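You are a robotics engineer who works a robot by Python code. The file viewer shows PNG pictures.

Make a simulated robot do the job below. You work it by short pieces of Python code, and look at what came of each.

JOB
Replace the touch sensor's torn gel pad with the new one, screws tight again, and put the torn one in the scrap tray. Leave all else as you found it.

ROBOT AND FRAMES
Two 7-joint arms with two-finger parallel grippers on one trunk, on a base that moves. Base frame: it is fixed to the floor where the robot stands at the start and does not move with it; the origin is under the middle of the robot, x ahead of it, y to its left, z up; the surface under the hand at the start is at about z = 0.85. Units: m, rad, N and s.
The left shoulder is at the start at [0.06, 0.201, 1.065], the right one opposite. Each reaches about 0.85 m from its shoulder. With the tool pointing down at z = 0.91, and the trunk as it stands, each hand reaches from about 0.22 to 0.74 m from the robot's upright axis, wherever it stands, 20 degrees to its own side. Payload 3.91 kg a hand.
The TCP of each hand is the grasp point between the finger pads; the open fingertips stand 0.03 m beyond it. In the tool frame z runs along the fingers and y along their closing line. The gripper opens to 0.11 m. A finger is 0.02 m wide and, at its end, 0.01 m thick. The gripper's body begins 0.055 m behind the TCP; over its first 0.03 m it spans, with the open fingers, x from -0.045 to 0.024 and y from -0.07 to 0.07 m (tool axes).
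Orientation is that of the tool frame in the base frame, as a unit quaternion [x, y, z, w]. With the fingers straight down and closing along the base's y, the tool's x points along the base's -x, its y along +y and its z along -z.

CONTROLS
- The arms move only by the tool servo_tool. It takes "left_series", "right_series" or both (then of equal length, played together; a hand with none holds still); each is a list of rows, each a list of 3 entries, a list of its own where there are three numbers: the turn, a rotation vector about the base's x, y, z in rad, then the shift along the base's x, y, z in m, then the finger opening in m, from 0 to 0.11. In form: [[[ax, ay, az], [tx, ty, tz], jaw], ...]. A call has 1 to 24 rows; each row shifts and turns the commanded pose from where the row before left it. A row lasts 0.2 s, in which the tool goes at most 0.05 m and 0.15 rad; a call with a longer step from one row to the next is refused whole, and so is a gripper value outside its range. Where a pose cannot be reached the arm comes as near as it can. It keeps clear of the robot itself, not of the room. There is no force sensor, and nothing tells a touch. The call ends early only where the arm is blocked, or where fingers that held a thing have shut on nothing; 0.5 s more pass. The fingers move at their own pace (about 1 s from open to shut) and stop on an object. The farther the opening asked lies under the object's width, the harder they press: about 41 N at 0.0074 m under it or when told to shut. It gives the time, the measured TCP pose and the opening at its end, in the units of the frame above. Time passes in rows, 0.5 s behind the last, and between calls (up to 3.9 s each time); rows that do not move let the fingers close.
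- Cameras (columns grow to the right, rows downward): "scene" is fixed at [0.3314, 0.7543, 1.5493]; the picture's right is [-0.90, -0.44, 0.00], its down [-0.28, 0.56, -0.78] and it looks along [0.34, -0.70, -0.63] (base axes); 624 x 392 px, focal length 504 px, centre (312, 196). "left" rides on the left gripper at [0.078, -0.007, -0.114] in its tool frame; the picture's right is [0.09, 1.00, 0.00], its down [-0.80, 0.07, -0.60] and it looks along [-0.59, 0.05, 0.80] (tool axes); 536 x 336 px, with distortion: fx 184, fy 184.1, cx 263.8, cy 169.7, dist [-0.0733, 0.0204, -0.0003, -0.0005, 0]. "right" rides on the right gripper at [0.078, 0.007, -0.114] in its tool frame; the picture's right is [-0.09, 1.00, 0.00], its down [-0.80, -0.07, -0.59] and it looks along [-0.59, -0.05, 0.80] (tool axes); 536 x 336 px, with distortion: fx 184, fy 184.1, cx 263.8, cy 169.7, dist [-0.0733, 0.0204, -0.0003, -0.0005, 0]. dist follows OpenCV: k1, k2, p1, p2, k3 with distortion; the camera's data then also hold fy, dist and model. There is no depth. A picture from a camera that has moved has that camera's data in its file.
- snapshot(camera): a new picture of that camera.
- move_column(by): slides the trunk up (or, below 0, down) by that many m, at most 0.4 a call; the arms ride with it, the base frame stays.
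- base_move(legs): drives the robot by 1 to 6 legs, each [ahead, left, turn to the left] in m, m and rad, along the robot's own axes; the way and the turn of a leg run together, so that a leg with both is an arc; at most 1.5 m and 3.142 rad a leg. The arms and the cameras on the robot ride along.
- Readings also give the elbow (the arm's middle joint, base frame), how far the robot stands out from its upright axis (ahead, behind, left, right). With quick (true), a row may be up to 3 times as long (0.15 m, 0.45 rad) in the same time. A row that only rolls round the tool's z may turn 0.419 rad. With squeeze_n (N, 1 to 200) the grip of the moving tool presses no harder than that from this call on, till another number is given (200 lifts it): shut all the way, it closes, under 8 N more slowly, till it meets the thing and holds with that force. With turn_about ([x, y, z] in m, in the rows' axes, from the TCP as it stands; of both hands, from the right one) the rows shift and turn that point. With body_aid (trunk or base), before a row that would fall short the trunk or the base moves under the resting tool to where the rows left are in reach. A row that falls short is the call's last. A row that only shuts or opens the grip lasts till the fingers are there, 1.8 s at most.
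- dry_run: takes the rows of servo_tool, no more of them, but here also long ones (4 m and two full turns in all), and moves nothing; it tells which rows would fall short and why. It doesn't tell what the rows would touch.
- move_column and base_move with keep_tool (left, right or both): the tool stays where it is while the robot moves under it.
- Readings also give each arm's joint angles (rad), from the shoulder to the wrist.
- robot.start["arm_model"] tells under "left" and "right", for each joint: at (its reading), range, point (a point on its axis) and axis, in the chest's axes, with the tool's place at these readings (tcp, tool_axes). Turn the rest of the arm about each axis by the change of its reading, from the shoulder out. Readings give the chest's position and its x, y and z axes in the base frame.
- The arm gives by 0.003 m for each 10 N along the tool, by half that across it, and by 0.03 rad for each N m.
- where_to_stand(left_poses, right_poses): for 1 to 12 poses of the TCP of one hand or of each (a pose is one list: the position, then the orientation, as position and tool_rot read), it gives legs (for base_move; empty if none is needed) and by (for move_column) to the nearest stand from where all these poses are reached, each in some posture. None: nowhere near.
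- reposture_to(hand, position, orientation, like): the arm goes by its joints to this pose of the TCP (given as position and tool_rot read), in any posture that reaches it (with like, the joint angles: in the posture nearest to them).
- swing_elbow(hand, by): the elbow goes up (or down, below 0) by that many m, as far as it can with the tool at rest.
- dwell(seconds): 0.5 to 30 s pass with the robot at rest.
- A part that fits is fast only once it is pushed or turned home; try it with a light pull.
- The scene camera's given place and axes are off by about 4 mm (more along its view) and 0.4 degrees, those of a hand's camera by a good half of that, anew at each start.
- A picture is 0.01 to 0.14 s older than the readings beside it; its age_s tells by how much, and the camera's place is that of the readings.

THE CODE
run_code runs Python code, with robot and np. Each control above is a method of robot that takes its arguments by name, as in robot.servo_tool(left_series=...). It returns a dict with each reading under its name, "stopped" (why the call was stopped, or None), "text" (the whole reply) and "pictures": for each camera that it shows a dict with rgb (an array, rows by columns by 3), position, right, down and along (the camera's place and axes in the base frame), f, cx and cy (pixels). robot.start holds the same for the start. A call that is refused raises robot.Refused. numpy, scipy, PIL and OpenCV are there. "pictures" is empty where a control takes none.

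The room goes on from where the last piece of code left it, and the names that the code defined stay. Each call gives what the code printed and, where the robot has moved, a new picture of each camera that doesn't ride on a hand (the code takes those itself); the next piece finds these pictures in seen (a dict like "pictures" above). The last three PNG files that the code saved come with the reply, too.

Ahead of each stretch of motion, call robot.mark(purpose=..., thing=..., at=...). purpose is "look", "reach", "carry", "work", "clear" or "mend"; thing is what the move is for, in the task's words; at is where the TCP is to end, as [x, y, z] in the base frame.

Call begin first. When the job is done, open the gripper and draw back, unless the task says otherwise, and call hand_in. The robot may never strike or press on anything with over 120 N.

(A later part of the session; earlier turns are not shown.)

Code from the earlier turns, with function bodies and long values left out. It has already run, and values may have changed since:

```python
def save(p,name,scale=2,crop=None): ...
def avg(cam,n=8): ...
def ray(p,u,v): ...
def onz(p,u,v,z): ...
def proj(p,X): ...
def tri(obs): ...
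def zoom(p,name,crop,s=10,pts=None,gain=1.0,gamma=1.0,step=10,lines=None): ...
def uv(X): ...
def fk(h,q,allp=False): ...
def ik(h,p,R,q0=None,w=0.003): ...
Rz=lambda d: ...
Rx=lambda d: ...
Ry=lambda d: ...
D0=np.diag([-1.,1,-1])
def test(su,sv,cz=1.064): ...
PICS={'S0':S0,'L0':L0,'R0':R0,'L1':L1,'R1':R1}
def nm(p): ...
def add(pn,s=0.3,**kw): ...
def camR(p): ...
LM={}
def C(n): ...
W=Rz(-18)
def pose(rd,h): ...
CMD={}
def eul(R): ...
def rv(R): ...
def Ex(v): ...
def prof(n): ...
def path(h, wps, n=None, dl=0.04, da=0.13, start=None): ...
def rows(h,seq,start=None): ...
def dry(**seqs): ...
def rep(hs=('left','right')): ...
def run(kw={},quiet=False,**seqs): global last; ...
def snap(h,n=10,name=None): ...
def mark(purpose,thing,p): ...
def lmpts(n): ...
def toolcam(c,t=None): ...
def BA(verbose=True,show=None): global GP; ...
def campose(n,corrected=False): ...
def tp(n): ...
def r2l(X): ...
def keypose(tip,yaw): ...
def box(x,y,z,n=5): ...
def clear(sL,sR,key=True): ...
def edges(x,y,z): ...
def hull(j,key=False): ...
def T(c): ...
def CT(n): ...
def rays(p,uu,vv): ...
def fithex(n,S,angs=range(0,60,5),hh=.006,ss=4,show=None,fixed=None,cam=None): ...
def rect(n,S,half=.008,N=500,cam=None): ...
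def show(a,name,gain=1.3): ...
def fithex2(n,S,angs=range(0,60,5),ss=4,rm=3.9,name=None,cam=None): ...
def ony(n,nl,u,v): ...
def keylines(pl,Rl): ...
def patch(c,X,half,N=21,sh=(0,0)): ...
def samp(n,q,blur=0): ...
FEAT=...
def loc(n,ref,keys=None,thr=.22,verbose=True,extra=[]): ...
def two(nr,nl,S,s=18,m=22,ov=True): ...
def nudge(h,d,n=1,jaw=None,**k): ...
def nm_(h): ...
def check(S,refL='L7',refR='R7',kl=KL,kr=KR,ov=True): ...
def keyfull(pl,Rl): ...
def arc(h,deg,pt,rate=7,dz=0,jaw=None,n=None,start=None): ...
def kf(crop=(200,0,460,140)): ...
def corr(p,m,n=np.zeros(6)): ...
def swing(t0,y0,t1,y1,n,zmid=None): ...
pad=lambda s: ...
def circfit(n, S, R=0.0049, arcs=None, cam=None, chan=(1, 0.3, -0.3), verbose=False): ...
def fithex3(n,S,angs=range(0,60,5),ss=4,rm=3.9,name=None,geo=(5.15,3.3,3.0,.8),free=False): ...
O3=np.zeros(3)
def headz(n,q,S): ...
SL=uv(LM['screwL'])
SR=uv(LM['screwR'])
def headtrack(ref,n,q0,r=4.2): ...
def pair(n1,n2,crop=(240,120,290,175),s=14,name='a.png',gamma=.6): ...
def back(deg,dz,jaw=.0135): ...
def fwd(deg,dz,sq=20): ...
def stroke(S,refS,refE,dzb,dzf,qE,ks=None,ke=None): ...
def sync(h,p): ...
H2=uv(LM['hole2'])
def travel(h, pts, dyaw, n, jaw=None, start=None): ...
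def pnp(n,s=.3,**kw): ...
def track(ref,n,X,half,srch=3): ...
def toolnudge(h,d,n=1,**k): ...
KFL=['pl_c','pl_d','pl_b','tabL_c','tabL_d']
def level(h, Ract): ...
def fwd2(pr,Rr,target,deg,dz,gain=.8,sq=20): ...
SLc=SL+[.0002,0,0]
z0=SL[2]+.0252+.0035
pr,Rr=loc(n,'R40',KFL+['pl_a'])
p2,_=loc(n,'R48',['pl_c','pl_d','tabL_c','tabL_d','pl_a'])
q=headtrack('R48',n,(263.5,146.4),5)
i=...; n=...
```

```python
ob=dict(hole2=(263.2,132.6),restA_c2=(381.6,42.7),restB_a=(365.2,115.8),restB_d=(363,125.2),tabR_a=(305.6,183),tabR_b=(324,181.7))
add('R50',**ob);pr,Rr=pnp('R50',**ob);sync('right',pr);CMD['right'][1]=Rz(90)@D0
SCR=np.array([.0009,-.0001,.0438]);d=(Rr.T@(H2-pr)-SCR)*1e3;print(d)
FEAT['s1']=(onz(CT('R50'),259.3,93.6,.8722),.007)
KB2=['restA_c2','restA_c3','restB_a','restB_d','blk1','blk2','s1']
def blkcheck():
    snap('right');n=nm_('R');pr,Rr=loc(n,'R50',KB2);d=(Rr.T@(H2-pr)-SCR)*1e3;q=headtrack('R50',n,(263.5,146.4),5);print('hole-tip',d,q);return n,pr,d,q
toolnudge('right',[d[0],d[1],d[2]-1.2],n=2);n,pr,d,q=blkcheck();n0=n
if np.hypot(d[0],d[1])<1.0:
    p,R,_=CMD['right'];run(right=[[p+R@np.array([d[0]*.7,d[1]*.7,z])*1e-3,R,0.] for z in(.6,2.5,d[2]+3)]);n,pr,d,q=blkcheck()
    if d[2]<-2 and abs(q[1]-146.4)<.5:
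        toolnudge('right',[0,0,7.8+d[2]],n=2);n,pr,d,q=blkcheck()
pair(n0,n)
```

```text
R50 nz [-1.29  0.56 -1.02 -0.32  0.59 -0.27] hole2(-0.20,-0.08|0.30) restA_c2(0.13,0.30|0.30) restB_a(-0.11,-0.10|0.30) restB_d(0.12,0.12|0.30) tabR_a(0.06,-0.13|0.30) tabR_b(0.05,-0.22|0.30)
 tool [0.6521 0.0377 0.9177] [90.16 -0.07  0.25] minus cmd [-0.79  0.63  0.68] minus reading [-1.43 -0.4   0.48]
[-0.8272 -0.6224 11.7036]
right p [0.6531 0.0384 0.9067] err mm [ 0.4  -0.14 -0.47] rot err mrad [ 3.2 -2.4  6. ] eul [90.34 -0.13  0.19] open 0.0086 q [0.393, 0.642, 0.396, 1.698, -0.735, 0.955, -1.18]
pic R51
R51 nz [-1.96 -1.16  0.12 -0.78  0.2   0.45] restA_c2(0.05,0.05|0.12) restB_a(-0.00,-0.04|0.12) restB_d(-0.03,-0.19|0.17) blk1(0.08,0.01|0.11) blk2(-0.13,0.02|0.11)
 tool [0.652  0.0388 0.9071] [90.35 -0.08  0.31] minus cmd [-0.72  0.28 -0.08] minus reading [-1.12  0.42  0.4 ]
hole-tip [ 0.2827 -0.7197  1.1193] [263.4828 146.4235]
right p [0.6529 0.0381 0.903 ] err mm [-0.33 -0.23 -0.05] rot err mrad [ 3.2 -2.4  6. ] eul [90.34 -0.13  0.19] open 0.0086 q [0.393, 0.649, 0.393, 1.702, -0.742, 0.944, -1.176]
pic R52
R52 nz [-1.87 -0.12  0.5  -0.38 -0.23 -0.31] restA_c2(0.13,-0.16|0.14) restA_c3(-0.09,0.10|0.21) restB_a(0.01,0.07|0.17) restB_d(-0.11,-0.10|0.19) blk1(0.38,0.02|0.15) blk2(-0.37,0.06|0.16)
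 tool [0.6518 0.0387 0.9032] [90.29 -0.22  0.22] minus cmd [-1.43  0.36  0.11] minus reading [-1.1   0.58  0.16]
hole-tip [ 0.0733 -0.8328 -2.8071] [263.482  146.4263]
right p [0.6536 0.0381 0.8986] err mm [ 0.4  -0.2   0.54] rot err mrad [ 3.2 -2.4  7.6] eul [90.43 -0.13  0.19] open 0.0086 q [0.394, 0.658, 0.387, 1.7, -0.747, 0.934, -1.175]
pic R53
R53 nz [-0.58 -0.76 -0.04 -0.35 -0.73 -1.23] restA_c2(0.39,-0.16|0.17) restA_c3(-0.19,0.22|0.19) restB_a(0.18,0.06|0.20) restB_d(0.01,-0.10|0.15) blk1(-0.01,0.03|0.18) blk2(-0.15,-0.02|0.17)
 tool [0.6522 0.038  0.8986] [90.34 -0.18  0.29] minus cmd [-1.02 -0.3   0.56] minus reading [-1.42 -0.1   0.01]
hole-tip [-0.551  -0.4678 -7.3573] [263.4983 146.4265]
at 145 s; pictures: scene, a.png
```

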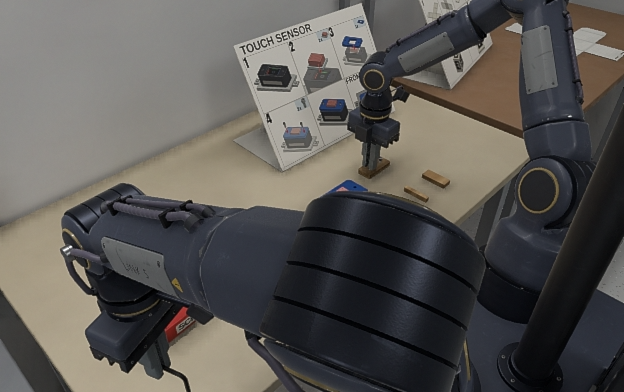

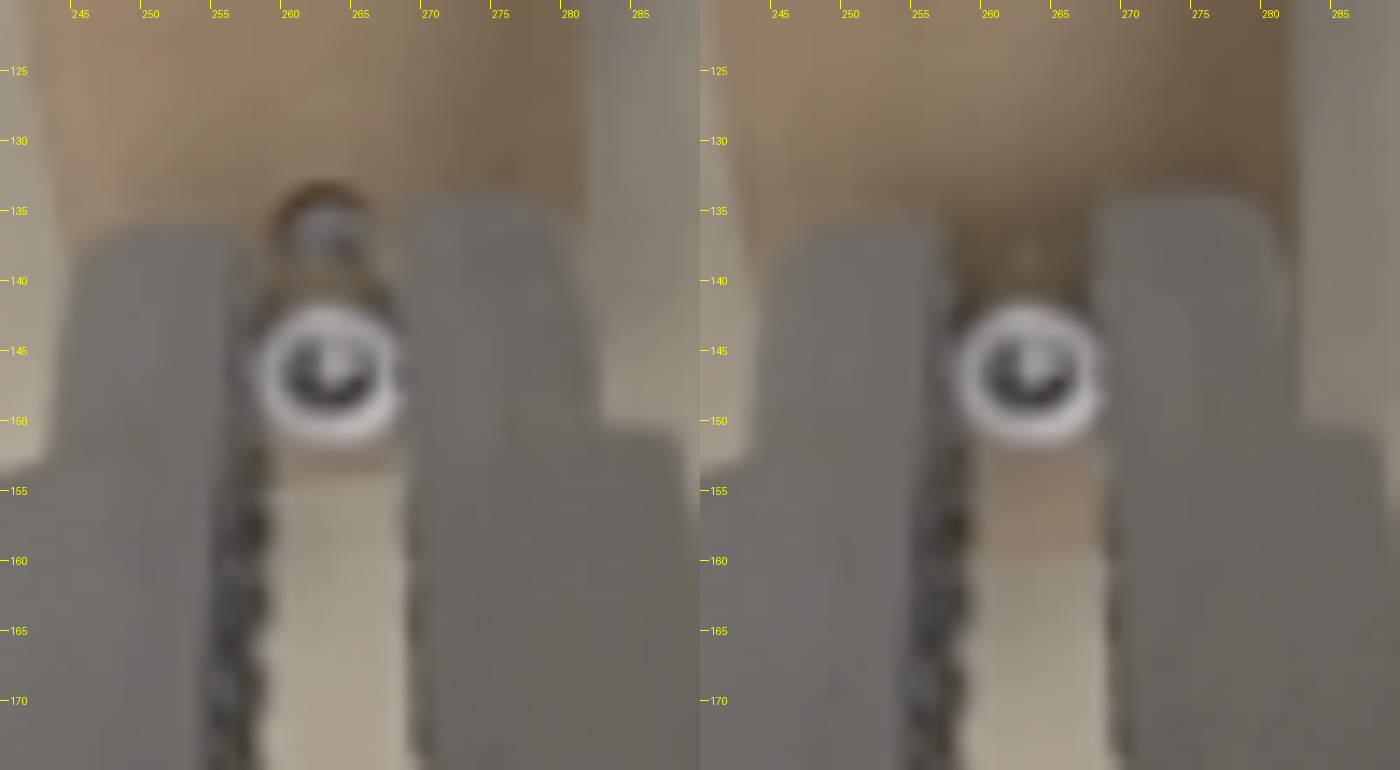

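```python
p,R,_=CMD['right']
mark('clear','screw',p+[0,0,.012])
run(right=[[p,R,.0135]]);n0,pr,d,q=blkcheck();sync('right',pr);Rn=level('right',tp(n0)[1])
CC=(SL+SR)/2
s=[[pr+[0,0,.012],Rz(90)@D0,.0135]]
s+=travel('right',[[.645,.06,.945],[CC[0]+.006,CC[1]-.03,.966],[CC[0],CC[1],.955]],0,8,jaw=.076,start=s[-1])
clear([CMD['left']],s)
mark('reach','cover',[CC[0],CC[1],.932])
run(right=s);snap('right',16);n=nm_('R')
zoom(PICS[n],'a.png',(190,20,340,195),8,gamma=.65,pts=lmpts(n))
def vertz(n,q,XY): return headz(n,q,np.array([XY[0],XY[1],0.]))
print('table',vertz('R33',(366.8,89.7),uv(LM['restA_c2'])),vertz('R33',(372.8,59),uv(LM['restA_c1'])),vertz('R50',(374.8,42.3),uv(LM['restA_c2'])),vertz('R50',(360,112),uv(LM['restB_a'])))
X=onz(CT('R14'),260,60.6,.9078);print('cover edge',X,vertz('R14',(260.6,67.4),X));X=onz(CT('R7'),265,143.3,.9078);print('cover edge',X,vertz('R7',(265.2,146.7),X))
```

```text
right p [0.6537 0.0383 0.8982] err mm [ 0.46 -0.07  0.14] rot err mrad [ 9.7 -7.1  6. ] eul [90.34 -0.4   0.56] open 0.0133 q [0.4, 0.656, 0.389, 1.705, -0.745, 0.925, -1.178]
pic R54
R54 nz [-0.66 -0.82 -0.09 -0.25 -0.87 -0.42] restA_c2(0.36,-0.19|0.16) restA_c3(-0.24,0.35|0.20) restB_a(0.28,0.03|0.19) restB_d(0.09,-0.16|0.16) blk1(-0.12,0.01|0.13) blk2(-0.10,0.03|0.21)
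 tool [0.6524 0.0381 0.8984] [90.34 -0.49  0.65] minus cmd [-0.81 -0.21  0.35] minus reading [-1.27 -0.13  0.2 ]
hole-tip [-0.2387 -0.0612 -7.5707] [263.4991 146.0883]
hands/left-sensor/right-sensor/right-table mm
 [[579 576 565 542 500 454 421 405 399]
 [415 415 415 415 415 415 415 415 415]
 [ 83  87  89  68  32  20  21  16  12]
 [ 29  39  56  69  78  84  84  78  74]]
right p [0.5943 0.209  0.9529] err mm [ 1.21  1.74 -2.1 ] rot err mrad [-7.6  3.1 -4. ] eul [89.77  0.18 -0.44] open 0.0754 q [-0.003, 0.607, 0.45, 1.855, -0.7, 1.012, -0.703]
pic R55
table [ 0.5528 -0.0317  0.8519] [ 0.5529 -0.0573  0.8514] [ 0.5529 -0.0317  0.851 ] [0.5534 0.0282 0.8511]
cover edge [0.5942 0.1516 0.9078] [0.5941 0.1516 0.8996]
cover edge [0.5925 0.1519 0.9078] [0.5922 0.1518 0.8996]
at 148 s; pictures: scene, a.png
```

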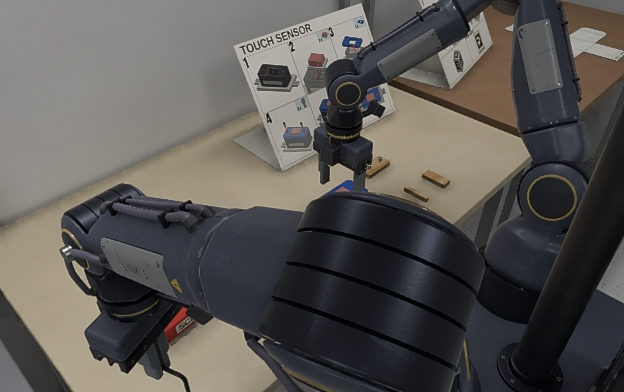

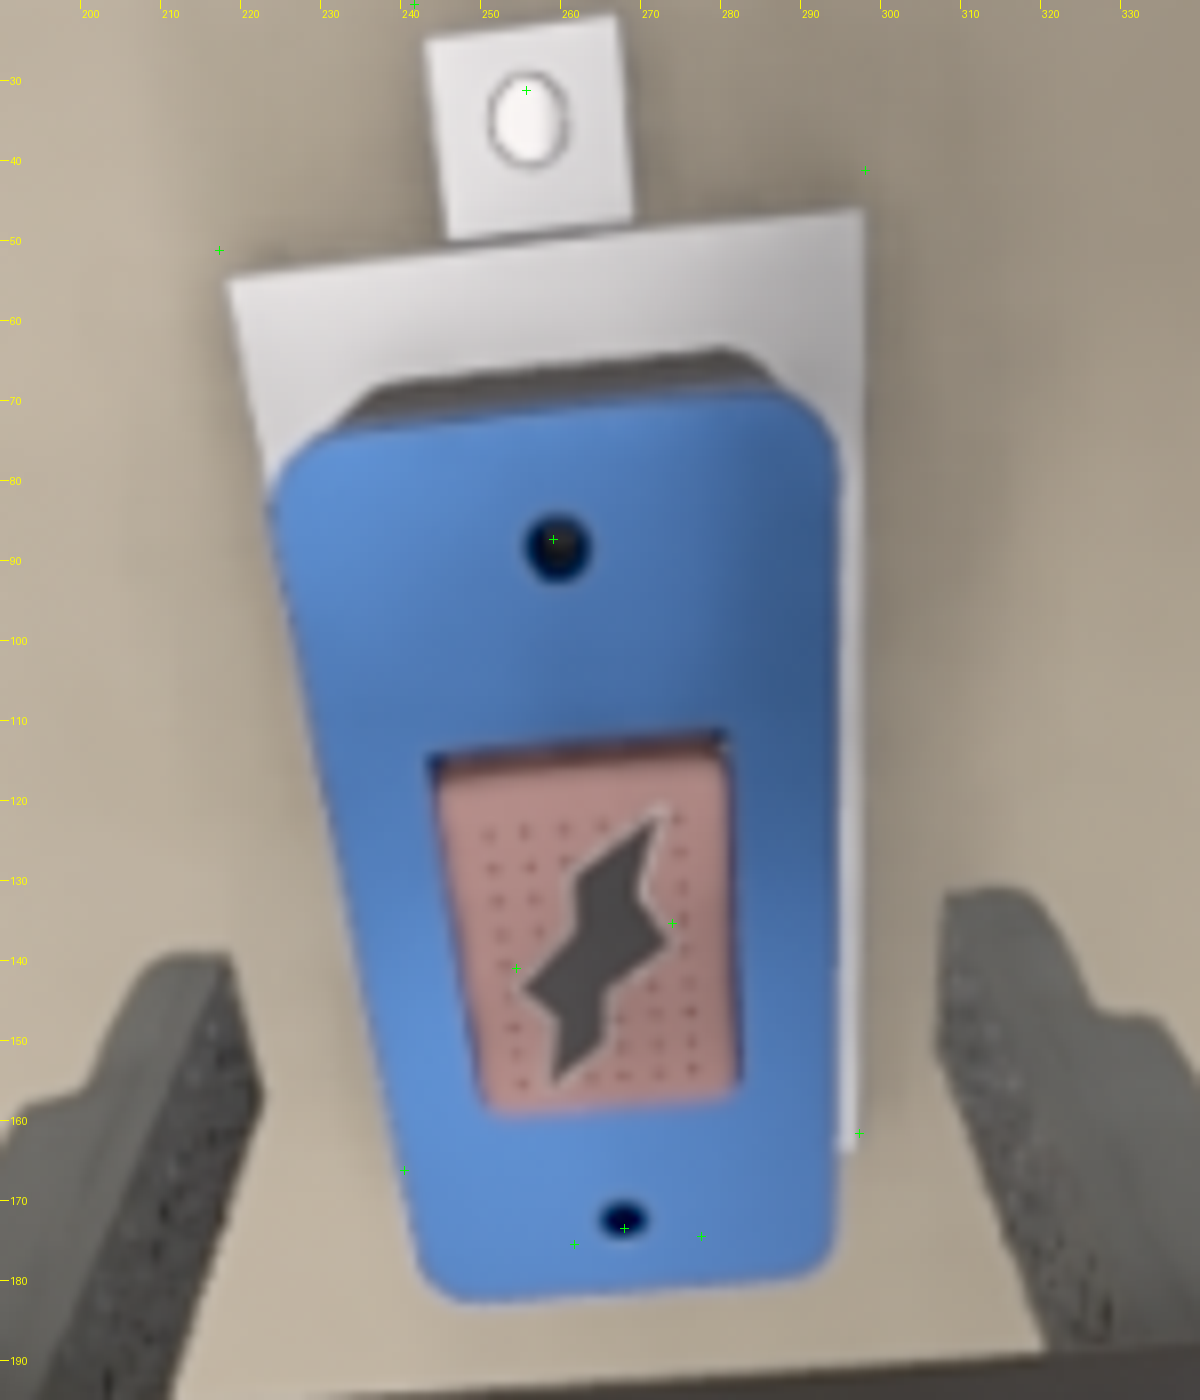

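```python
ob=dict(pl_a=(218.1,54.8),pl_b=(298.2,45.8),pl_c=(297.2,163.9),tabR_a=(242.9,24.7),tabR_b=(267.1,21.5),boltR=(256.1,35))
add('R55',**ob);pr,Rr=pnp('R55',**ob)
ZC=.9077
a_=onz(CT('R55'),259.8,88.5,ZC);b_=onz(CT('R55'),268.0,172.4,ZC);print(a_,b_,np.linalg.norm(a_-b_),SR,SL,Rr.T@((a_+b_)/2-pr))
p2=robot.snapshot(camera='right')['pictures']['right'];print(p2['position'],PICS['R55']['position'],np.abs(p2['rgb']-PICS['R55']['rgb']).mean())
```

```text
R55 nz [-0.93 -2.92 -0.06 -0.69  0.31  0.93] pl_a(-0.01,0.17|0.30) pl_b(-0.03,-0.63|0.30) pl_c(0.09,-0.13|0.30) tabR_a(-0.50,-0.01|0.30) tabR_b(0.30,-0.09|0.30) boltR(0.05,0.33|0.30)
 tool [0.594  0.2079 0.9525] [89.73  0.17 -0.21] minus cmd [ 0.93  0.62 -2.53] minus reading [-0.28 -1.12 -0.43]
[0.5929 0.1633 0.9077] [0.5932 0.2498 0.9077] 0.08641957381442655 [0.5931 0.1644 0.9139] [0.5931 0.2501 0.9137] [0.0012 0.0008 0.0448]
[ 0.5993 -0.056   1.0682] [ 0.5993 -0.056   1.0682] 5.583131126362236
at 148 s; pictures: none, as the robot has not moved
```

```python
sync('right',pr);level('right',Rr)
t=np.array([.5931,.2068,ZC+.0236])
run(right=path('right',[(t,Rz(90)@D0,.07)],n=4));snap('right');n=nm_('R')
KC=['pl_a','pl_b','tabR_a','tabR_b','boltR']
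pr,Rr=loc(n,'R55',KC+['tearC','opad0','opad1','opad2','opad3']);print((pr-t)*1e3)
if abs(pr[2]-t[2])<.0012 and abs(pr[0]-t[0])<.0012:
    p,R,_=CMD['right'];run(right=[[p,R,.045]],kw=dict(squeeze_n=15));snap('right');n=nm_('R');pr,Rr=loc(n,'R55',KC)
zoom(PICS[n],'a.png',(190,20,340,195),6,gamma=.65)
```

```text
right p [0.594  0.2069 0.9335] err mm [0.94 0.09 2.2 ] rot err mrad [-1.2 -1.6  3.2] eul [90.18 -0.09 -0.07] open 0.0709 q [0.026, 0.644, 0.457, 1.881, -0.752, 0.962, -0.679]
pic R56
R56 nz [-1.31 -1.99 -0.29 -1.27 -0.02  0.06] pl_a(-0.01,-0.18|0.10) pl_b(0.01,-0.01|0.11) tabR_a(0.03,0.05|0.07) tabR_b(-0.09,0.02|0.07) boltR(-0.03,-0.12|0.18) tearC(0.12,-0.12|0.10) opad0(0.20,0.33|0.15) opad1(-0.03,0.04|0.09) opad2(-0.02,-0.03|0.07) opad3(-0.03,0.01|0.08)
 tool [0.5932 0.2062 0.9326] [90.21 -0.04 -0.03] minus cmd [ 0.1  -0.57  1.31] minus reading [-0.84 -0.66 -0.89]
[ 0.1025 -0.5662  1.3142]
at 149 s; pictures: scene, a.png
```

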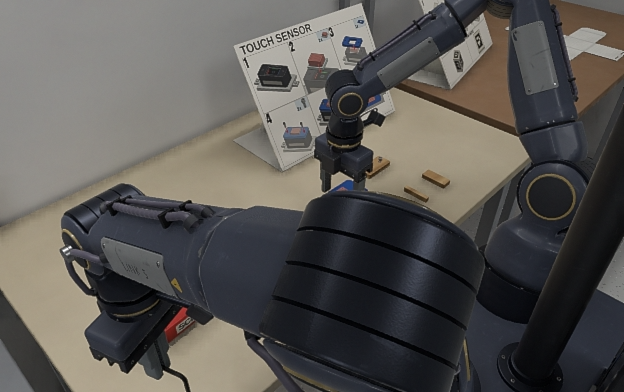

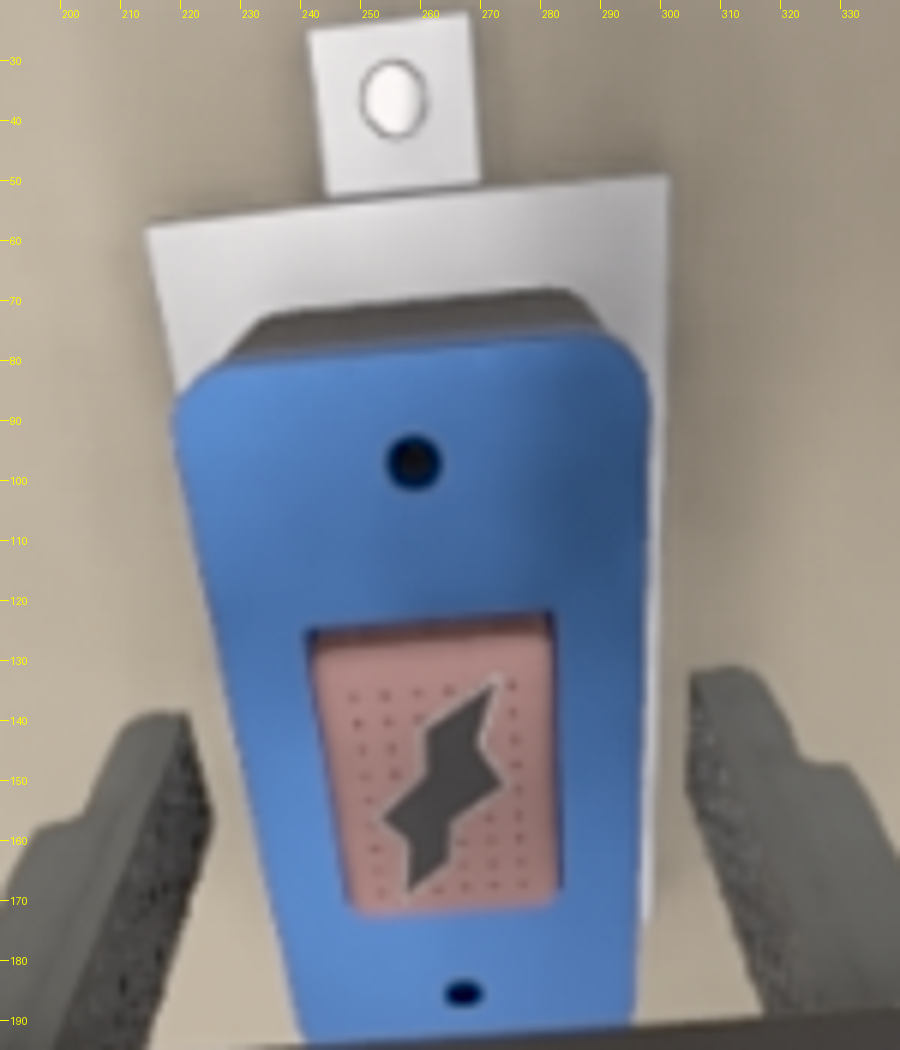

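```python
sync('right',pr);p,R,_=CMD['right'];t=p-[0,0,.001]
run(right=[[t,R,.066],[t,R,.045]],kw=dict(squeeze_n=15));snap('right');nG=nm_('R');pr,Rr=loc(nG,'R56',KC);sync('right',pr);COVGRIP=pr.copy()
mark('carry','cover',[.49,.207,.884])
nudge('right',[0,0,22],n=3);snap('right');n=nm_('R');pr,Rr=loc(n,'R55',KC)
pair(nG,n,(205,50,325,195),6)
```

```text
right p [0.5935 0.2078 0.9321] err mm [0.34 1.55 0.49] rot err mrad [-6.   1.9  6. ] eul [90.34  0.11 -0.35] open 0.0576 q [0.023, 0.648, 0.454, 1.878, -0.754, 0.965, -0.677]
pic R57
R57 nz [-0.61 -2.57 -0.09 -0.44  0.28 -0.64] pl_a(0.00,-0.02|0.06) pl_b(-0.02,0.07|0.08) tabR_a(0.00,0.00|0.02) tabR_b(0.00,-0.03|0.04) boltR(0.00,-0.01|0.15)
 tool [0.5934 0.2063 0.9319] [90.26  0.15 -0.2 ] minus cmd [0.24 0.11 0.24] minus reading [-0.1  -1.44 -0.24]
right p [0.5936 0.2073 0.9525] err mm [ 0.16  0.94 -1.36] rot err mrad [-4.4  0.7  3.2] eul [90.18  0.04 -0.25] open 0.0576 q [0.021, 0.607, 0.478, 1.862, -0.714, 1.014, -0.703]
pic R58
R58 nz [-1.59 -2.78  0.4  -0.48  0.42  0.14] pl_a(-0.02,0.01|0.07) pl_b(-0.01,0.01|0.09) tabR_a(0.02,0.05|0.06) tabR_b(0.01,-0.15|0.08)
 tool [0.5934 0.2068 0.9526] [90.2   0.09 -0.1 ] minus cmd [-0.06  0.43 -1.27] minus reading [-0.22 -0.51  0.09]
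at 152 s; pictures: scene, a.png
```

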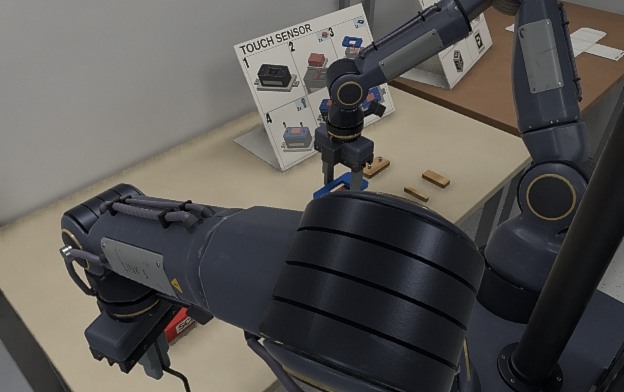

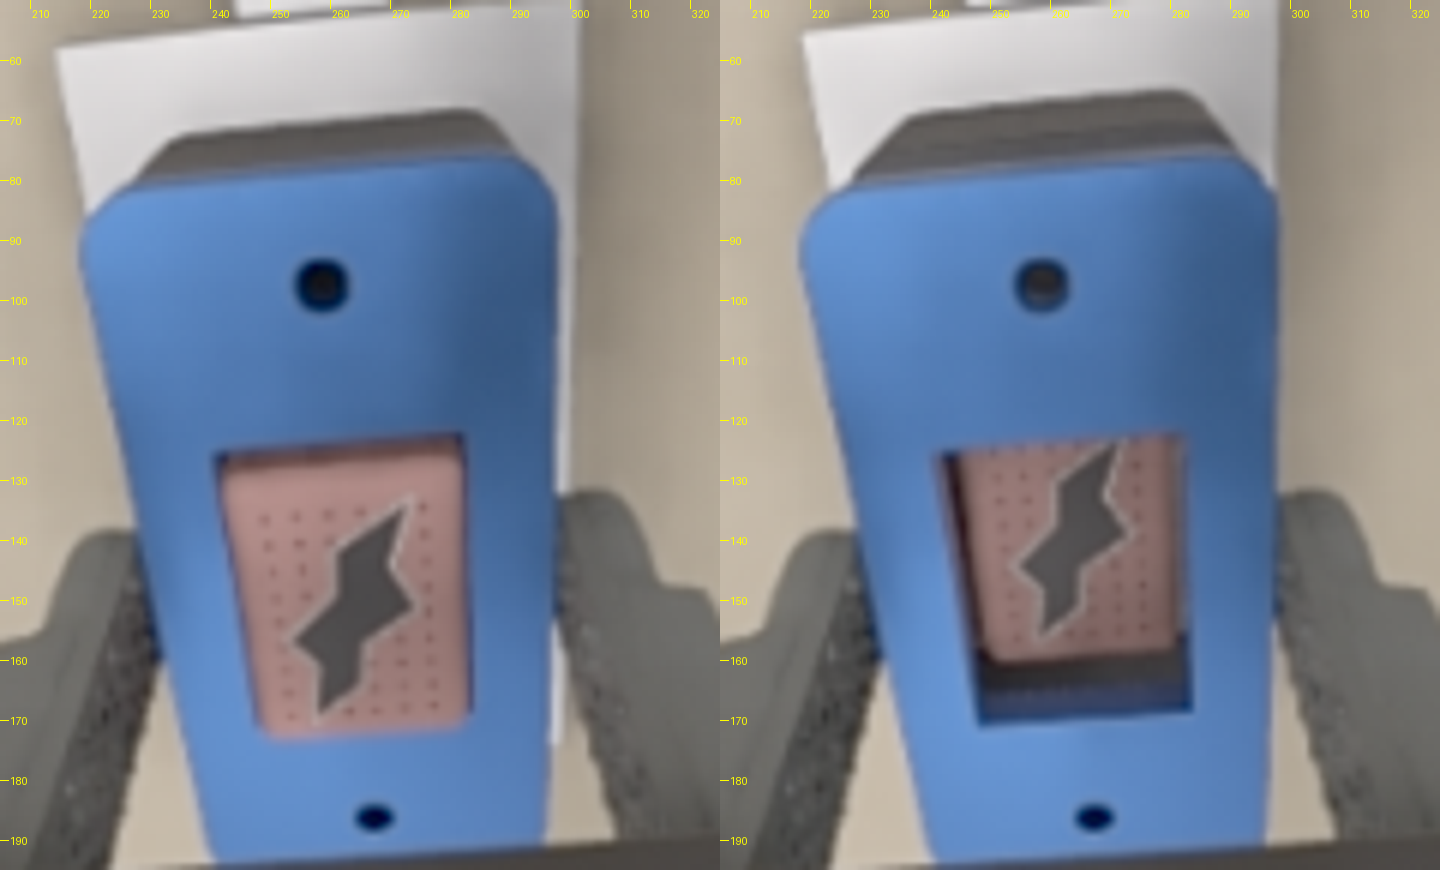

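```python
sync('right',pr)
CP=np.array([.485,.207,.8836])
s=travel('right',[[.57,.207,.960],[.50,.207,.948],[.4855,.207,.91],CP+[0,0,.003]],0,10);print(np.array([q[0] for q in s]))
dry(right=s);run(right=s);snap('right',16);n=nm_('R')
zoom(PICS[n],'a.png',(30,10,330,215),5,gamma=.6,pts=lmpts(n),step=20)
```

```text
[[0.589  0.2068 0.9552]
 [0.578  0.207  0.9592]
 [0.5586 0.207  0.9595]
 [0.531  0.207  0.9563]
 [0.5065 0.207  0.9509]
 [0.4945 0.207  0.9413]
 [0.4871 0.207  0.921 ]
 [0.4853 0.207  0.9031]
 [0.485  0.207  0.8917]
 [0.485  0.207  0.8866]]
every row is in reach
right p [0.4852 0.2084 0.8878] err mm [0.24 1.45 1.2 ] rot err mrad [-3.2  2.4  6. ] eul [90.34  0.13 -0.19] open 0.0576 q [-0.075, 0.586, 0.377, 2.265, -0.904, 0.695, -0.358]
pic R59
at 155 s; pictures: scene, a.png
```

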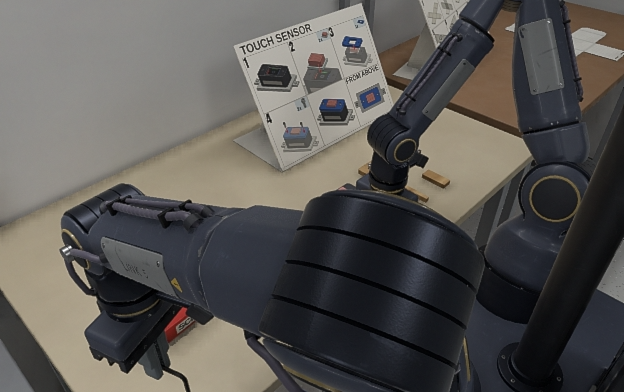

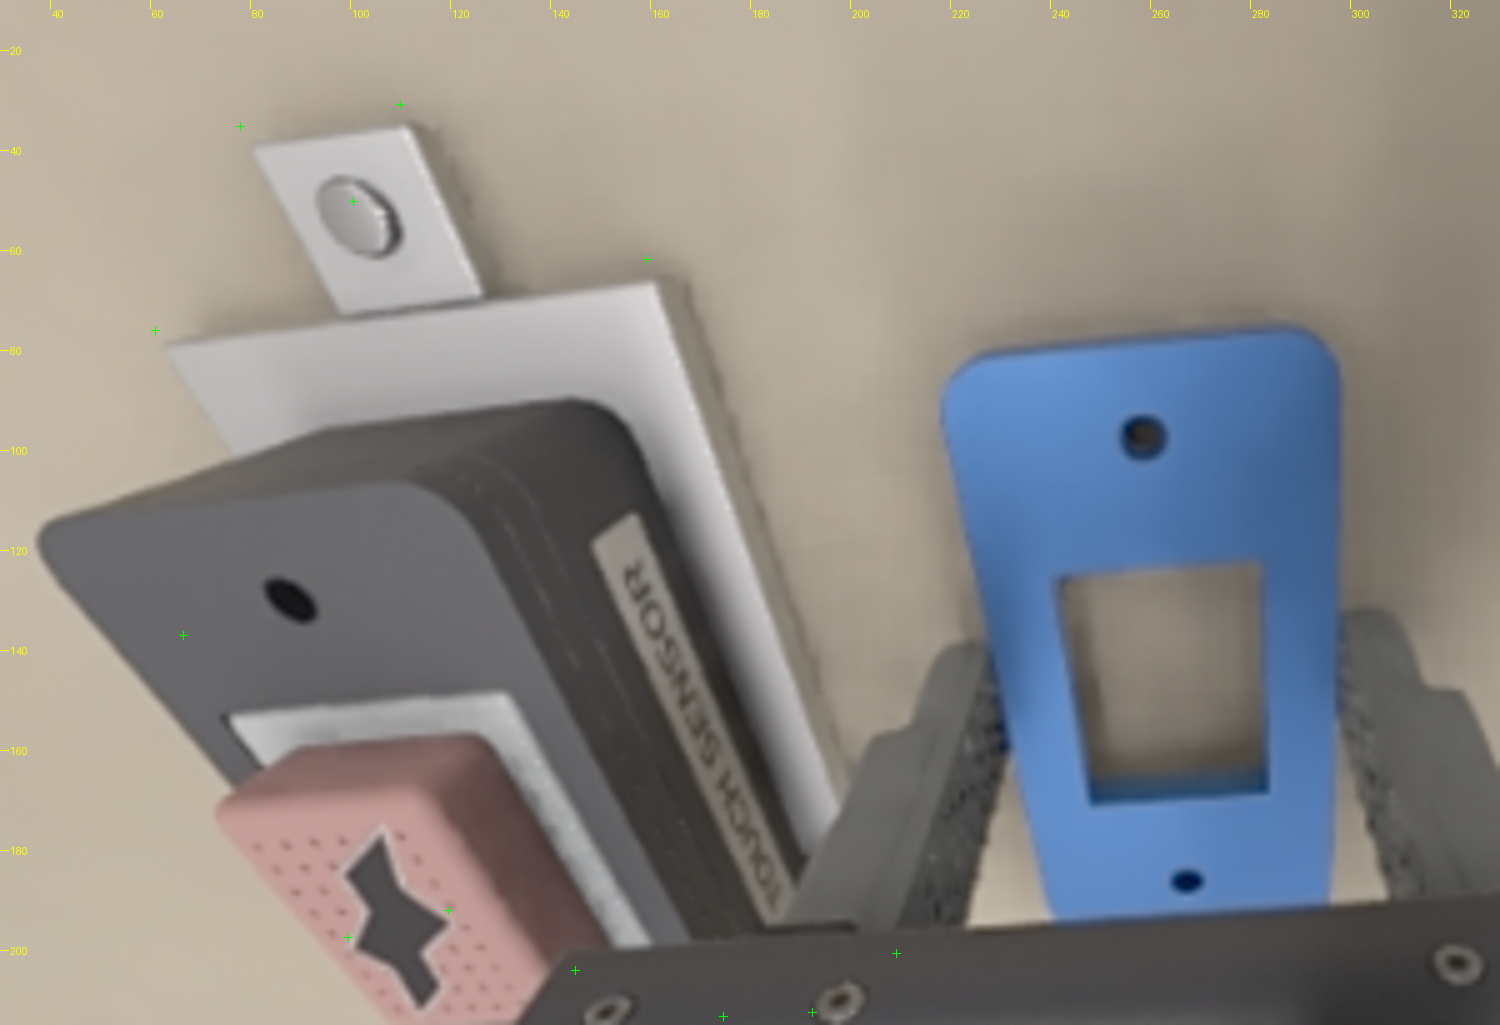

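```python
ob=dict(pl_a=(62.7,79),pl_b=(161.3,66.2),tabR_a=(80.3,38.8),tabR_b=(112,34.6))
add('R59',**ob);pr,Rr=pnp('R59',**ob);sync('right',pr)
print(onz(CT('R59'),88.2,130.2,.8996),vertz('R59',(168,66.8),uv(LM['pl_b'])))
dz=np.clip(.8832-pr[2],-.006,0);nudge('right',[0,0,dz*1e3],n=2);snap('right');n=nm_('R');pr,Rr=loc(n,'R59',KC+['tearC']);COVP=pr.copy()
if pr[2]<.8846:
    p,R,_=CMD['right'];mark('clear','cover',p+[0,0,.05]);run(right=[[p,R,.068]]);snap('right');n=nm_('R');pr,Rr=loc(n,'R59',KC+['tearC'])
pair('R59',n,(205,50,325,195),6)
```

```text
R59 nz [ 0.12 -2.32 -0.85 -0.25  0.33  1.21] pl_a(0.23,0.26|0.30) pl_b(-0.19,-0.96|0.30) tabR_a(-0.06,0.18|0.30) tabR_b(0.01,-0.15|0.30)
 tool [0.486  0.2073 0.8884] [90.3   0.08 -0.04] minus cmd [1.   0.32 1.82] minus reading [ 0.76 -1.13  0.62]
[0.5933 0.1642 0.8996] [0.5532 0.1394 0.8478]
right p [0.4846 0.2077 0.8812] err mm [-1.37  0.4  -2.  ] rot err mrad [-3.2  2.4  3.2] eul [90.18  0.13 -0.19] open 0.0576 q [-0.079, 0.602, 0.361, 2.267, -0.925, 0.679, -0.342]
pic R60
R60 nz [ 0.49 -1.8  -0.54  0.83  0.84  1.48] pl_a(0.16,0.12|0.16) pl_b(-0.02,-0.06|0.10) tabR_a(0.08,0.08|0.11) tabR_b(-0.09,-0.12|0.10) tearC(-0.05,0.01|0.09)
 tool [0.4859 0.2065 0.8828] [90.17  0.16 -0.08] minus cmd [-0.1  -0.84 -0.43] minus reading [ 1.27 -1.24  1.57]
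right p [0.4849 0.2077 0.8817] err mm [-1.05  0.4  -1.5 ] rot err mrad [-4.9  3.5  3.2] eul [90.18  0.2  -0.28] open 0.0677 q [-0.077, 0.6, 0.363, 2.265, -0.922, 0.682, -0.346]
pic R61
R61 nz [-0.18 -2.38 -0.26  1.27  0.77  0.13] pl_a(0.04,0.01|0.16) pl_b(-0.02,-0.06|0.10) tabR_a(0.15,0.09|0.10) tabR_b(-0.06,-0.08|0.10) tearC(-0.06,0.03|0.09)
 tool [0.4862 0.2064 0.8832] [90.23  0.21 -0.1 ] minus cmd [ 0.21 -0.9   0.02] minus reading [ 1.26 -1.3   1.52]
at 156 s; pictures: scene, a.png
```

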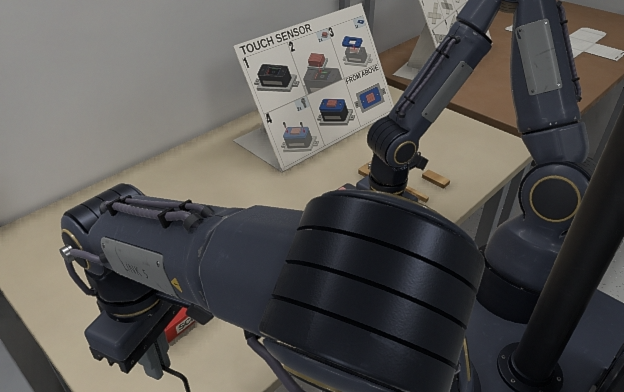

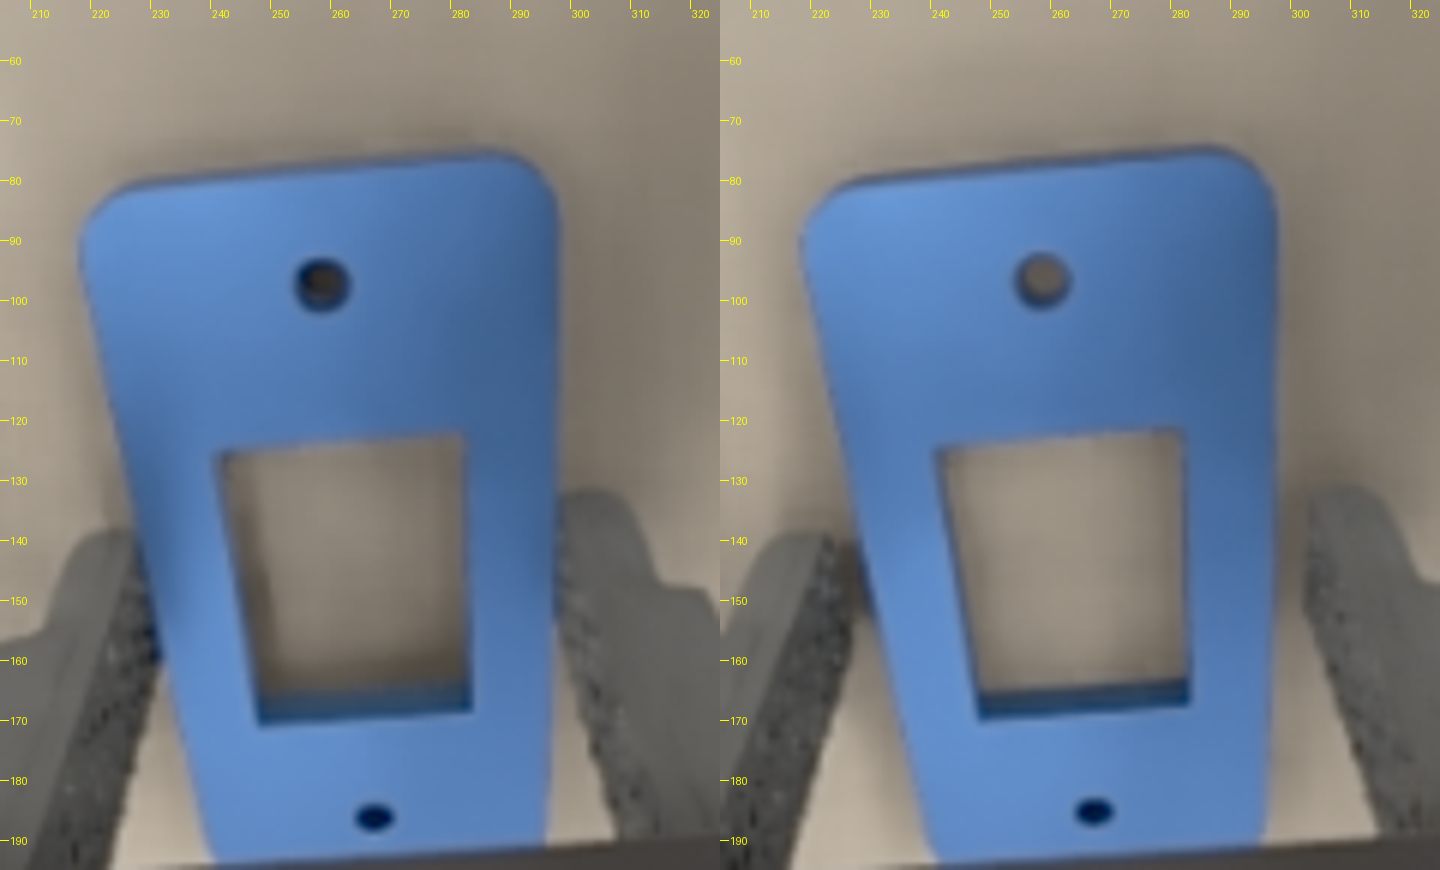

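```python
sync('right',pr);level('right',Rr)
s=[[pr+[0,0,.012],Rz(90)@D0,.068]]
s+=travel('right',[[.492,.207,.935],[.53,.207,.963],[.585,.207,.963],[.5931,.207,.953]],0,8,jaw=.046,start=s[-1])
clear([CMD['left']],s)
mark('reach','torn gel pad',[.5931,.207,.933])
run(right=s);snap('right',16);n=nm_('R');pr,Rr=loc(n,'R55',KC)
zoom(PICS[n],'a.png',(210,60,310,195),10,gamma=.55,pts=lmpts(n))
```

```text
hands/left-sensor/right-sensor/right-table mm
 [[389 388 385 383 384 388 395 398 399]
 [415 415 415 415 415 415 415 415 415]
 [ 26  36  34  25  17  18  18  14   8]
 [ 14  24  43  64  81  82  82  78  72]]
right p [0.5915 0.2088 0.9544] err mm [-1.57  1.81  1.4 ] rot err mrad [-5.1 -3.7 -6.8] eul [89.61 -0.21 -0.3 ] open 0.0454 q [0.014, 0.602, 0.478, 1.868, -0.716, 1.012, -0.686]
pic R62
R62 nz [-1.51 -2.68 -1.16 -0.46  0.53 -0.25] pl_a(0.08,-0.06|0.09) pl_b(0.03,0.06|0.12) tabR_a(0.00,0.00|0.07) tabR_b(-0.06,-0.01|0.06)
 tool [0.5919 0.2081 0.9538] [89.69 -0.24 -0.19] minus cmd [-1.21  1.13  0.75] minus reading [ 0.36 -0.68 -0.65]
at 158 s; pictures: scene, a.png
```

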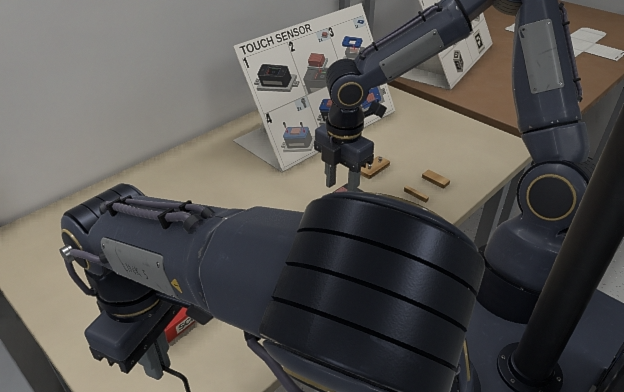

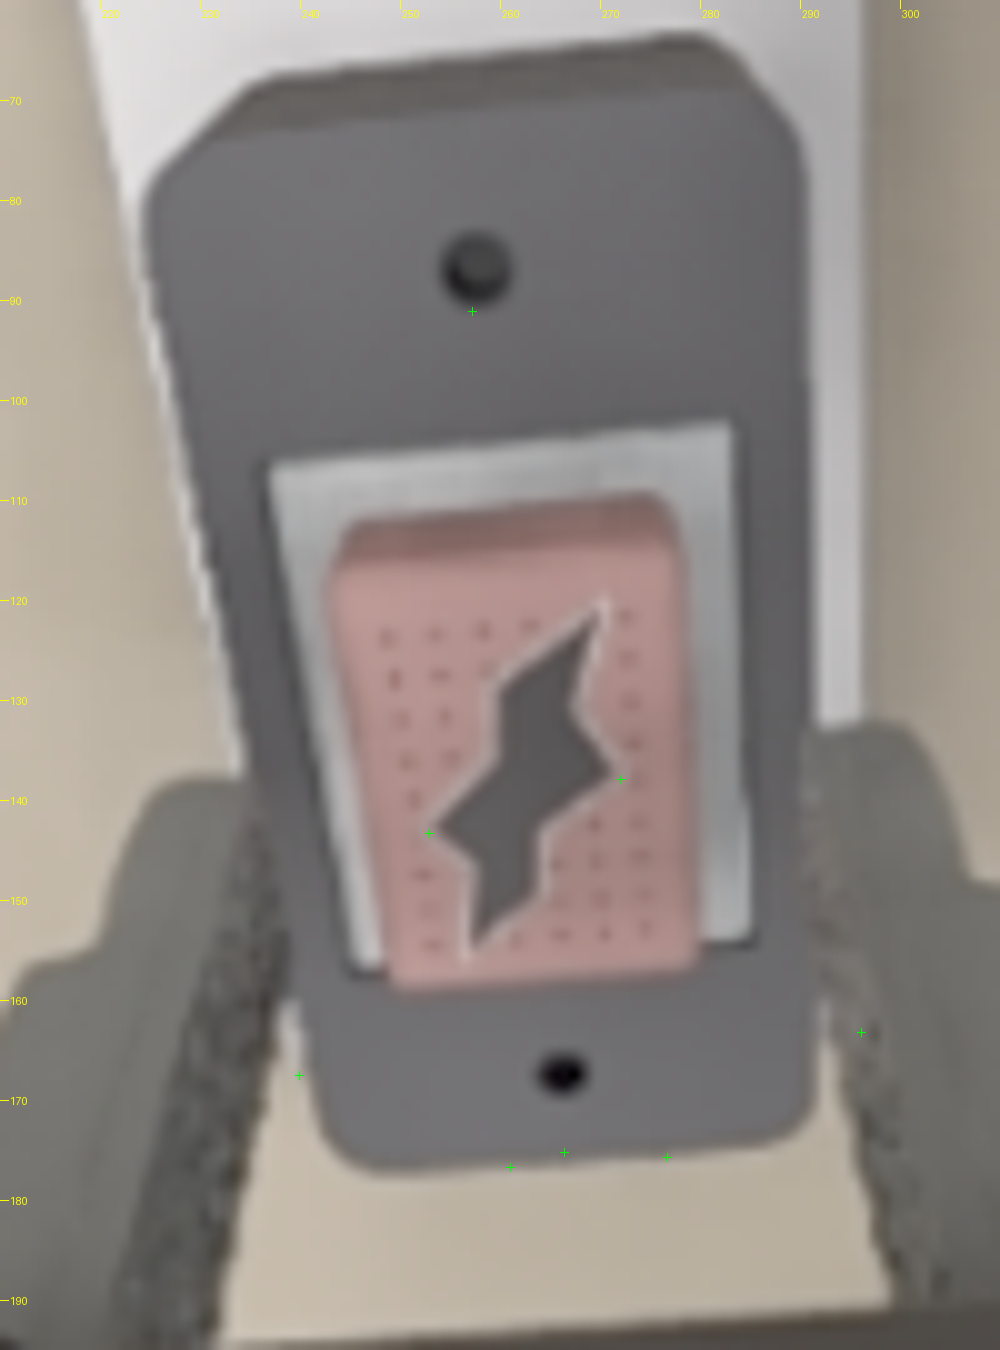

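```python
ZB=.8996;c=CT('R62')
hR=onz(c,257.7,86.8,ZB);hL=onz(c,266.2,167.3,ZB);print(hR,hL,np.linalg.norm(hR-hL))
PC=np.array([onz(c,*q,ZB) for q in [(236.8,106.2),(283.2,102.1),(285.2,154),(245.3,157)]]);print(PC,PC.mean(0))
add('R62',.15,bhR=(257.7,86.8),bhL=(266.2,167.3));add('R59',.2,bhR=(88.2,130.2));LM['bhR']=W@hR;LM['bhL']=W@hL
for k in ('pl_a','pl_b','tabR_a','tabR_b'): add('R62',**{k:tuple(proj(c,uv(LM[k]))[0])})
FEAT['bhR']=(hR,.006);FEAT['bhL']=(hL,.006);KH=['bhR','bhL','pl_a','pl_b','tabR_a','tabR_b']
sync('right',pr);level('right',Rr)
t=np.array([*PC.mean(0)[:2],.9325])
run(right=path('right',[(t,Rz(90)@D0,.042)],n=4));snap('right');n=nm_('R');pr,Rr=loc(n,'R62',KH);print((pr-t)*1e3)
if abs(pr[2]-t[2])<.002 and abs(pr[0]-t[0])<.0013:
    sync('right',pr);p,R,_=CMD['right'];t2=p+[.7*(t[0]-p[0]),0,0]
    run(right=[[t2,R,.038],[t2,R,.02]],kw=dict(squeeze_n=10));snap('right',16);n=nm_('R');pr,Rr=loc(n,'R62',KH)
zoom(PICS[n],'a.png',(210,60,310,195),7,gamma=.55)
```

```text
[0.5932 0.164  0.8996] [0.5933 0.2498 0.8996] 0.08573835827641138
[[0.6141 0.1789 0.8996]
 [0.5717 0.1792 0.8996]
 [0.5715 0.2342 0.8996]
 [0.6147 0.234  0.8996]] [0.593  0.2066 0.8996]
right p [0.5934 0.2075 0.9298] err mm [ 0.42  0.94 -2.7 ] rot err mrad [ 4.4 -0.7  3.2] eul [90.18 -0.04  0.25] open 0.0416 q [0.028, 0.642, 0.454, 1.885, -0.75, 0.951, -0.682]
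pic R63
R63 nz [-1.8  -2.21 -1.62 -0.25  0.32 -0.76] bhR(-0.03,-0.04|0.15) bhL(0.02,-0.01|0.07) pl_a(-0.10,-0.15|0.10) pl_b(-0.01,0.03|0.10) tabR_a(0.04,0.04|0.06) tabR_b(0.01,0.01|0.08)
 tool [0.5929 0.2059 0.9309] [90.23  0.02  0.3 ] minus cmd [-0.12 -0.73 -1.57] minus reading [-0.54 -1.67  1.13]
[-0.122  -0.7326 -1.5711]
right p [0.5934 0.208  0.9299] err mm [ 0.4   2.18 -1.03] rot err mrad [2.4 3.2 3.2] eul [90.18  0.19  0.13] open 0.0313 q [0.026, 0.646, 0.452, 1.883, -0.749, 0.955, -0.682]
pic R64
R64 nz [-0.59 -1.52 -1.   -0.84  0.72 -0.61] bhR(-0.04,0.05|0.10) bhL(0.00,-0.04|0.06) pl_a(-0.09,-0.05|0.10) pl_b(0.06,-0.04|0.12) tabR_a(0.05,0.01|0.08) tabR_b(0.02,0.04|0.09)
 tool [0.5927 0.2062 0.931 ] [90.19  0.06  0.27] minus cmd [-0.21  0.32  0.08] minus reading [-0.61 -1.86  1.11]
at 160 s; pictures: scene, a.png
```

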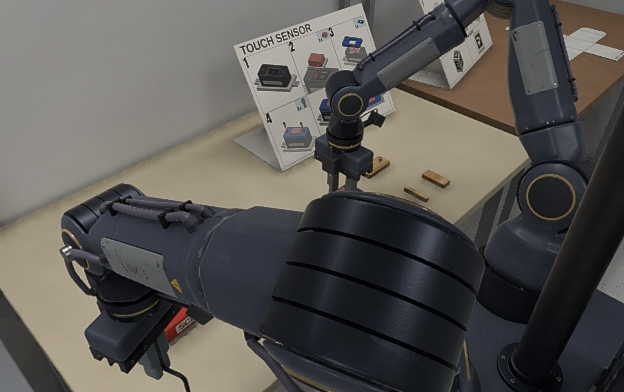

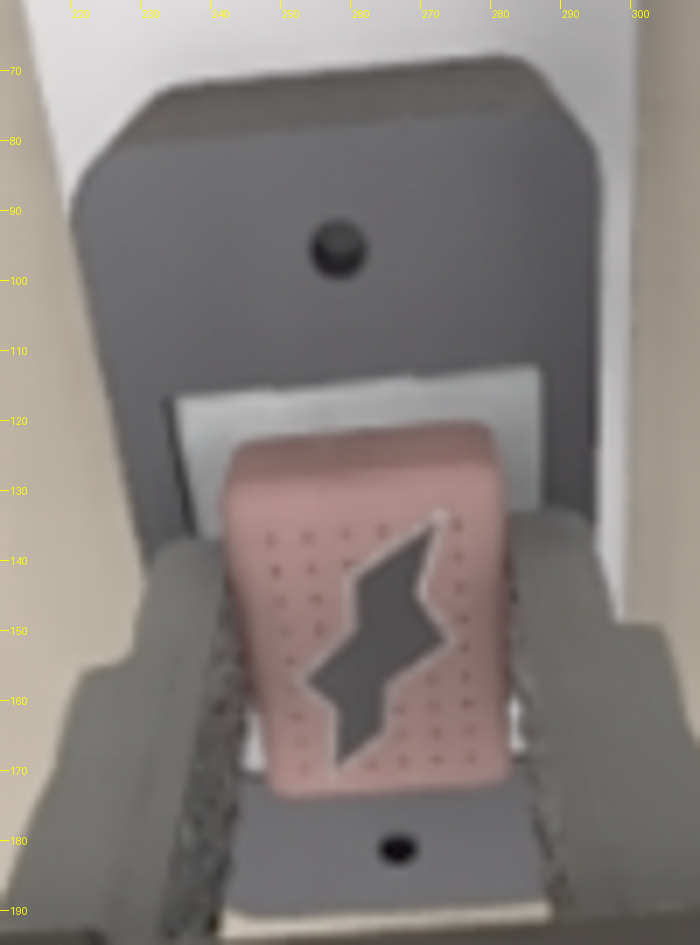

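```python
for a_,b_ in [((185.5,256),(240.5,125)),((224.5,283),(237.5,61.5)),((154,338.5),(326,63)),((116,304),(316.5,126))]: print(uv(tri([(C('S0'),*a_),(C('L1'),*b_)])[0]))
PADGRIP=pr.copy();sync('right',pr)
s=path('right',[(pr+[0,0,.012],None,None)],n=2)
TP=np.array([.638,.56,.90])
s+=travel('right',[[.597,.23,.962],[.63,.50,.962],[.637,.555,.935],TP],0,14,start=s[-1])
clear([CMD['left']],s);r=dry(right=s)
if 'every row' in r['text']:
    mark('carry','torn gel pad',TP-[0,0,.011]);run(right=s);snap('right',16);n=nm_('R');save(PICS[n],'a.png',2.5)
```

```text
[0.6994 0.5136 0.8849]
[0.5907 0.508  0.8929]
[0.5821 0.6502 0.8861]
[0.6882 0.6589 0.8857]
hands/left-sensor/right-sensor/right-table mm
 [[401 401 398 388 369 337 294 246 199 162 136 116 106 109 109 109]
 [415 415 415 415 415 415 415 415 415 415 415 415 415 415 415 415]
 [  0   0   3  14  17  17  51 103 155 185 205 218 224 220 214 211]
 [ 56  62  67  78  81  81  81  81  81  81  81  72  58  42  27  19]]
every row is in reach
Traceback (most recent call last):
  File "code83", line 9, in <module>
    mark('carry','torn gel pad',TP-[0,0,.011]);run(right=s);snap('right',16);n=nm_('R');save(PICS[n],'a.png',2.5)
                                               ~~~^^^^^^^^^
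  File "code12", line 44, in run
    r=robot.servo_tool(**{h+'_series':rows(h,s[i:i+24]) for h,s in seqs.items()},**kw);last=r
Refused: row 8 steps farther than a row can; nothing moved
at 160 s; pictures: scene
```

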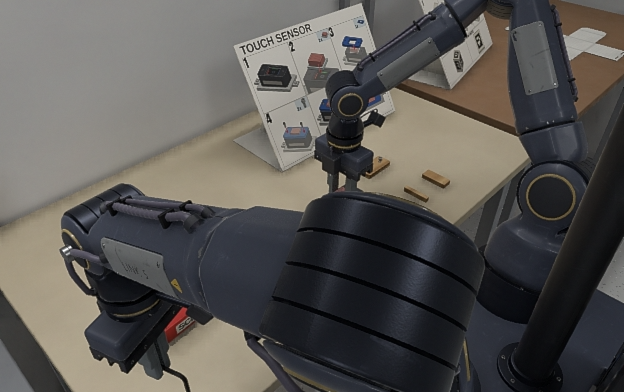

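```python
s=path('right',[(pr+[0,0,.012],None,None)],n=2)
TP=np.array([.638,.567,.896])
s+=travel('right',[[.597,.23,.962],[.63,.50,.962],[.637,.562,.935],TP],0,16,start=s[-1])
clear([CMD['left']],s);r=dry(right=s)
if 'every row' in r['text']:
    mark('carry','torn gel pad',TP-[0,0,.008]);run(right=s);snap('right',16);n=nm_('R');save(PICS[n],'a.png',2.5);print(campose(n)[0])
```

```text
hands/left-sensor/right-sensor/right-table mm
 [[401 401 398 390 375 351 317 277 235 195 162 138 118 105 102 107 106 106]
 [415 415 415 415 415 415 415 415 415 415 415 415 415 415 415 415 415 415]
 [  0   0   3  12  17  17  29  69 116 160 185 203 218 228 229 224 218 215]
 [ 56  62  67  76  81  81  81  81  81  81  81  81  76  65  53  37  22  15]]
every row is in reach
right p [0.6373 0.5682 0.8967] err mm [-0.71  1.25  0.7 ] rot err mrad [1.2 1.6 3.2] eul [90.18  0.09  0.07] open 0.0313 q [-0.7, 1.487, 0.442, 0.654, -0.696, 1.367, -0.511]
pic R65
[0.6383 0.5684 0.8977]
at 165 s; pictures: scene, a.png
```

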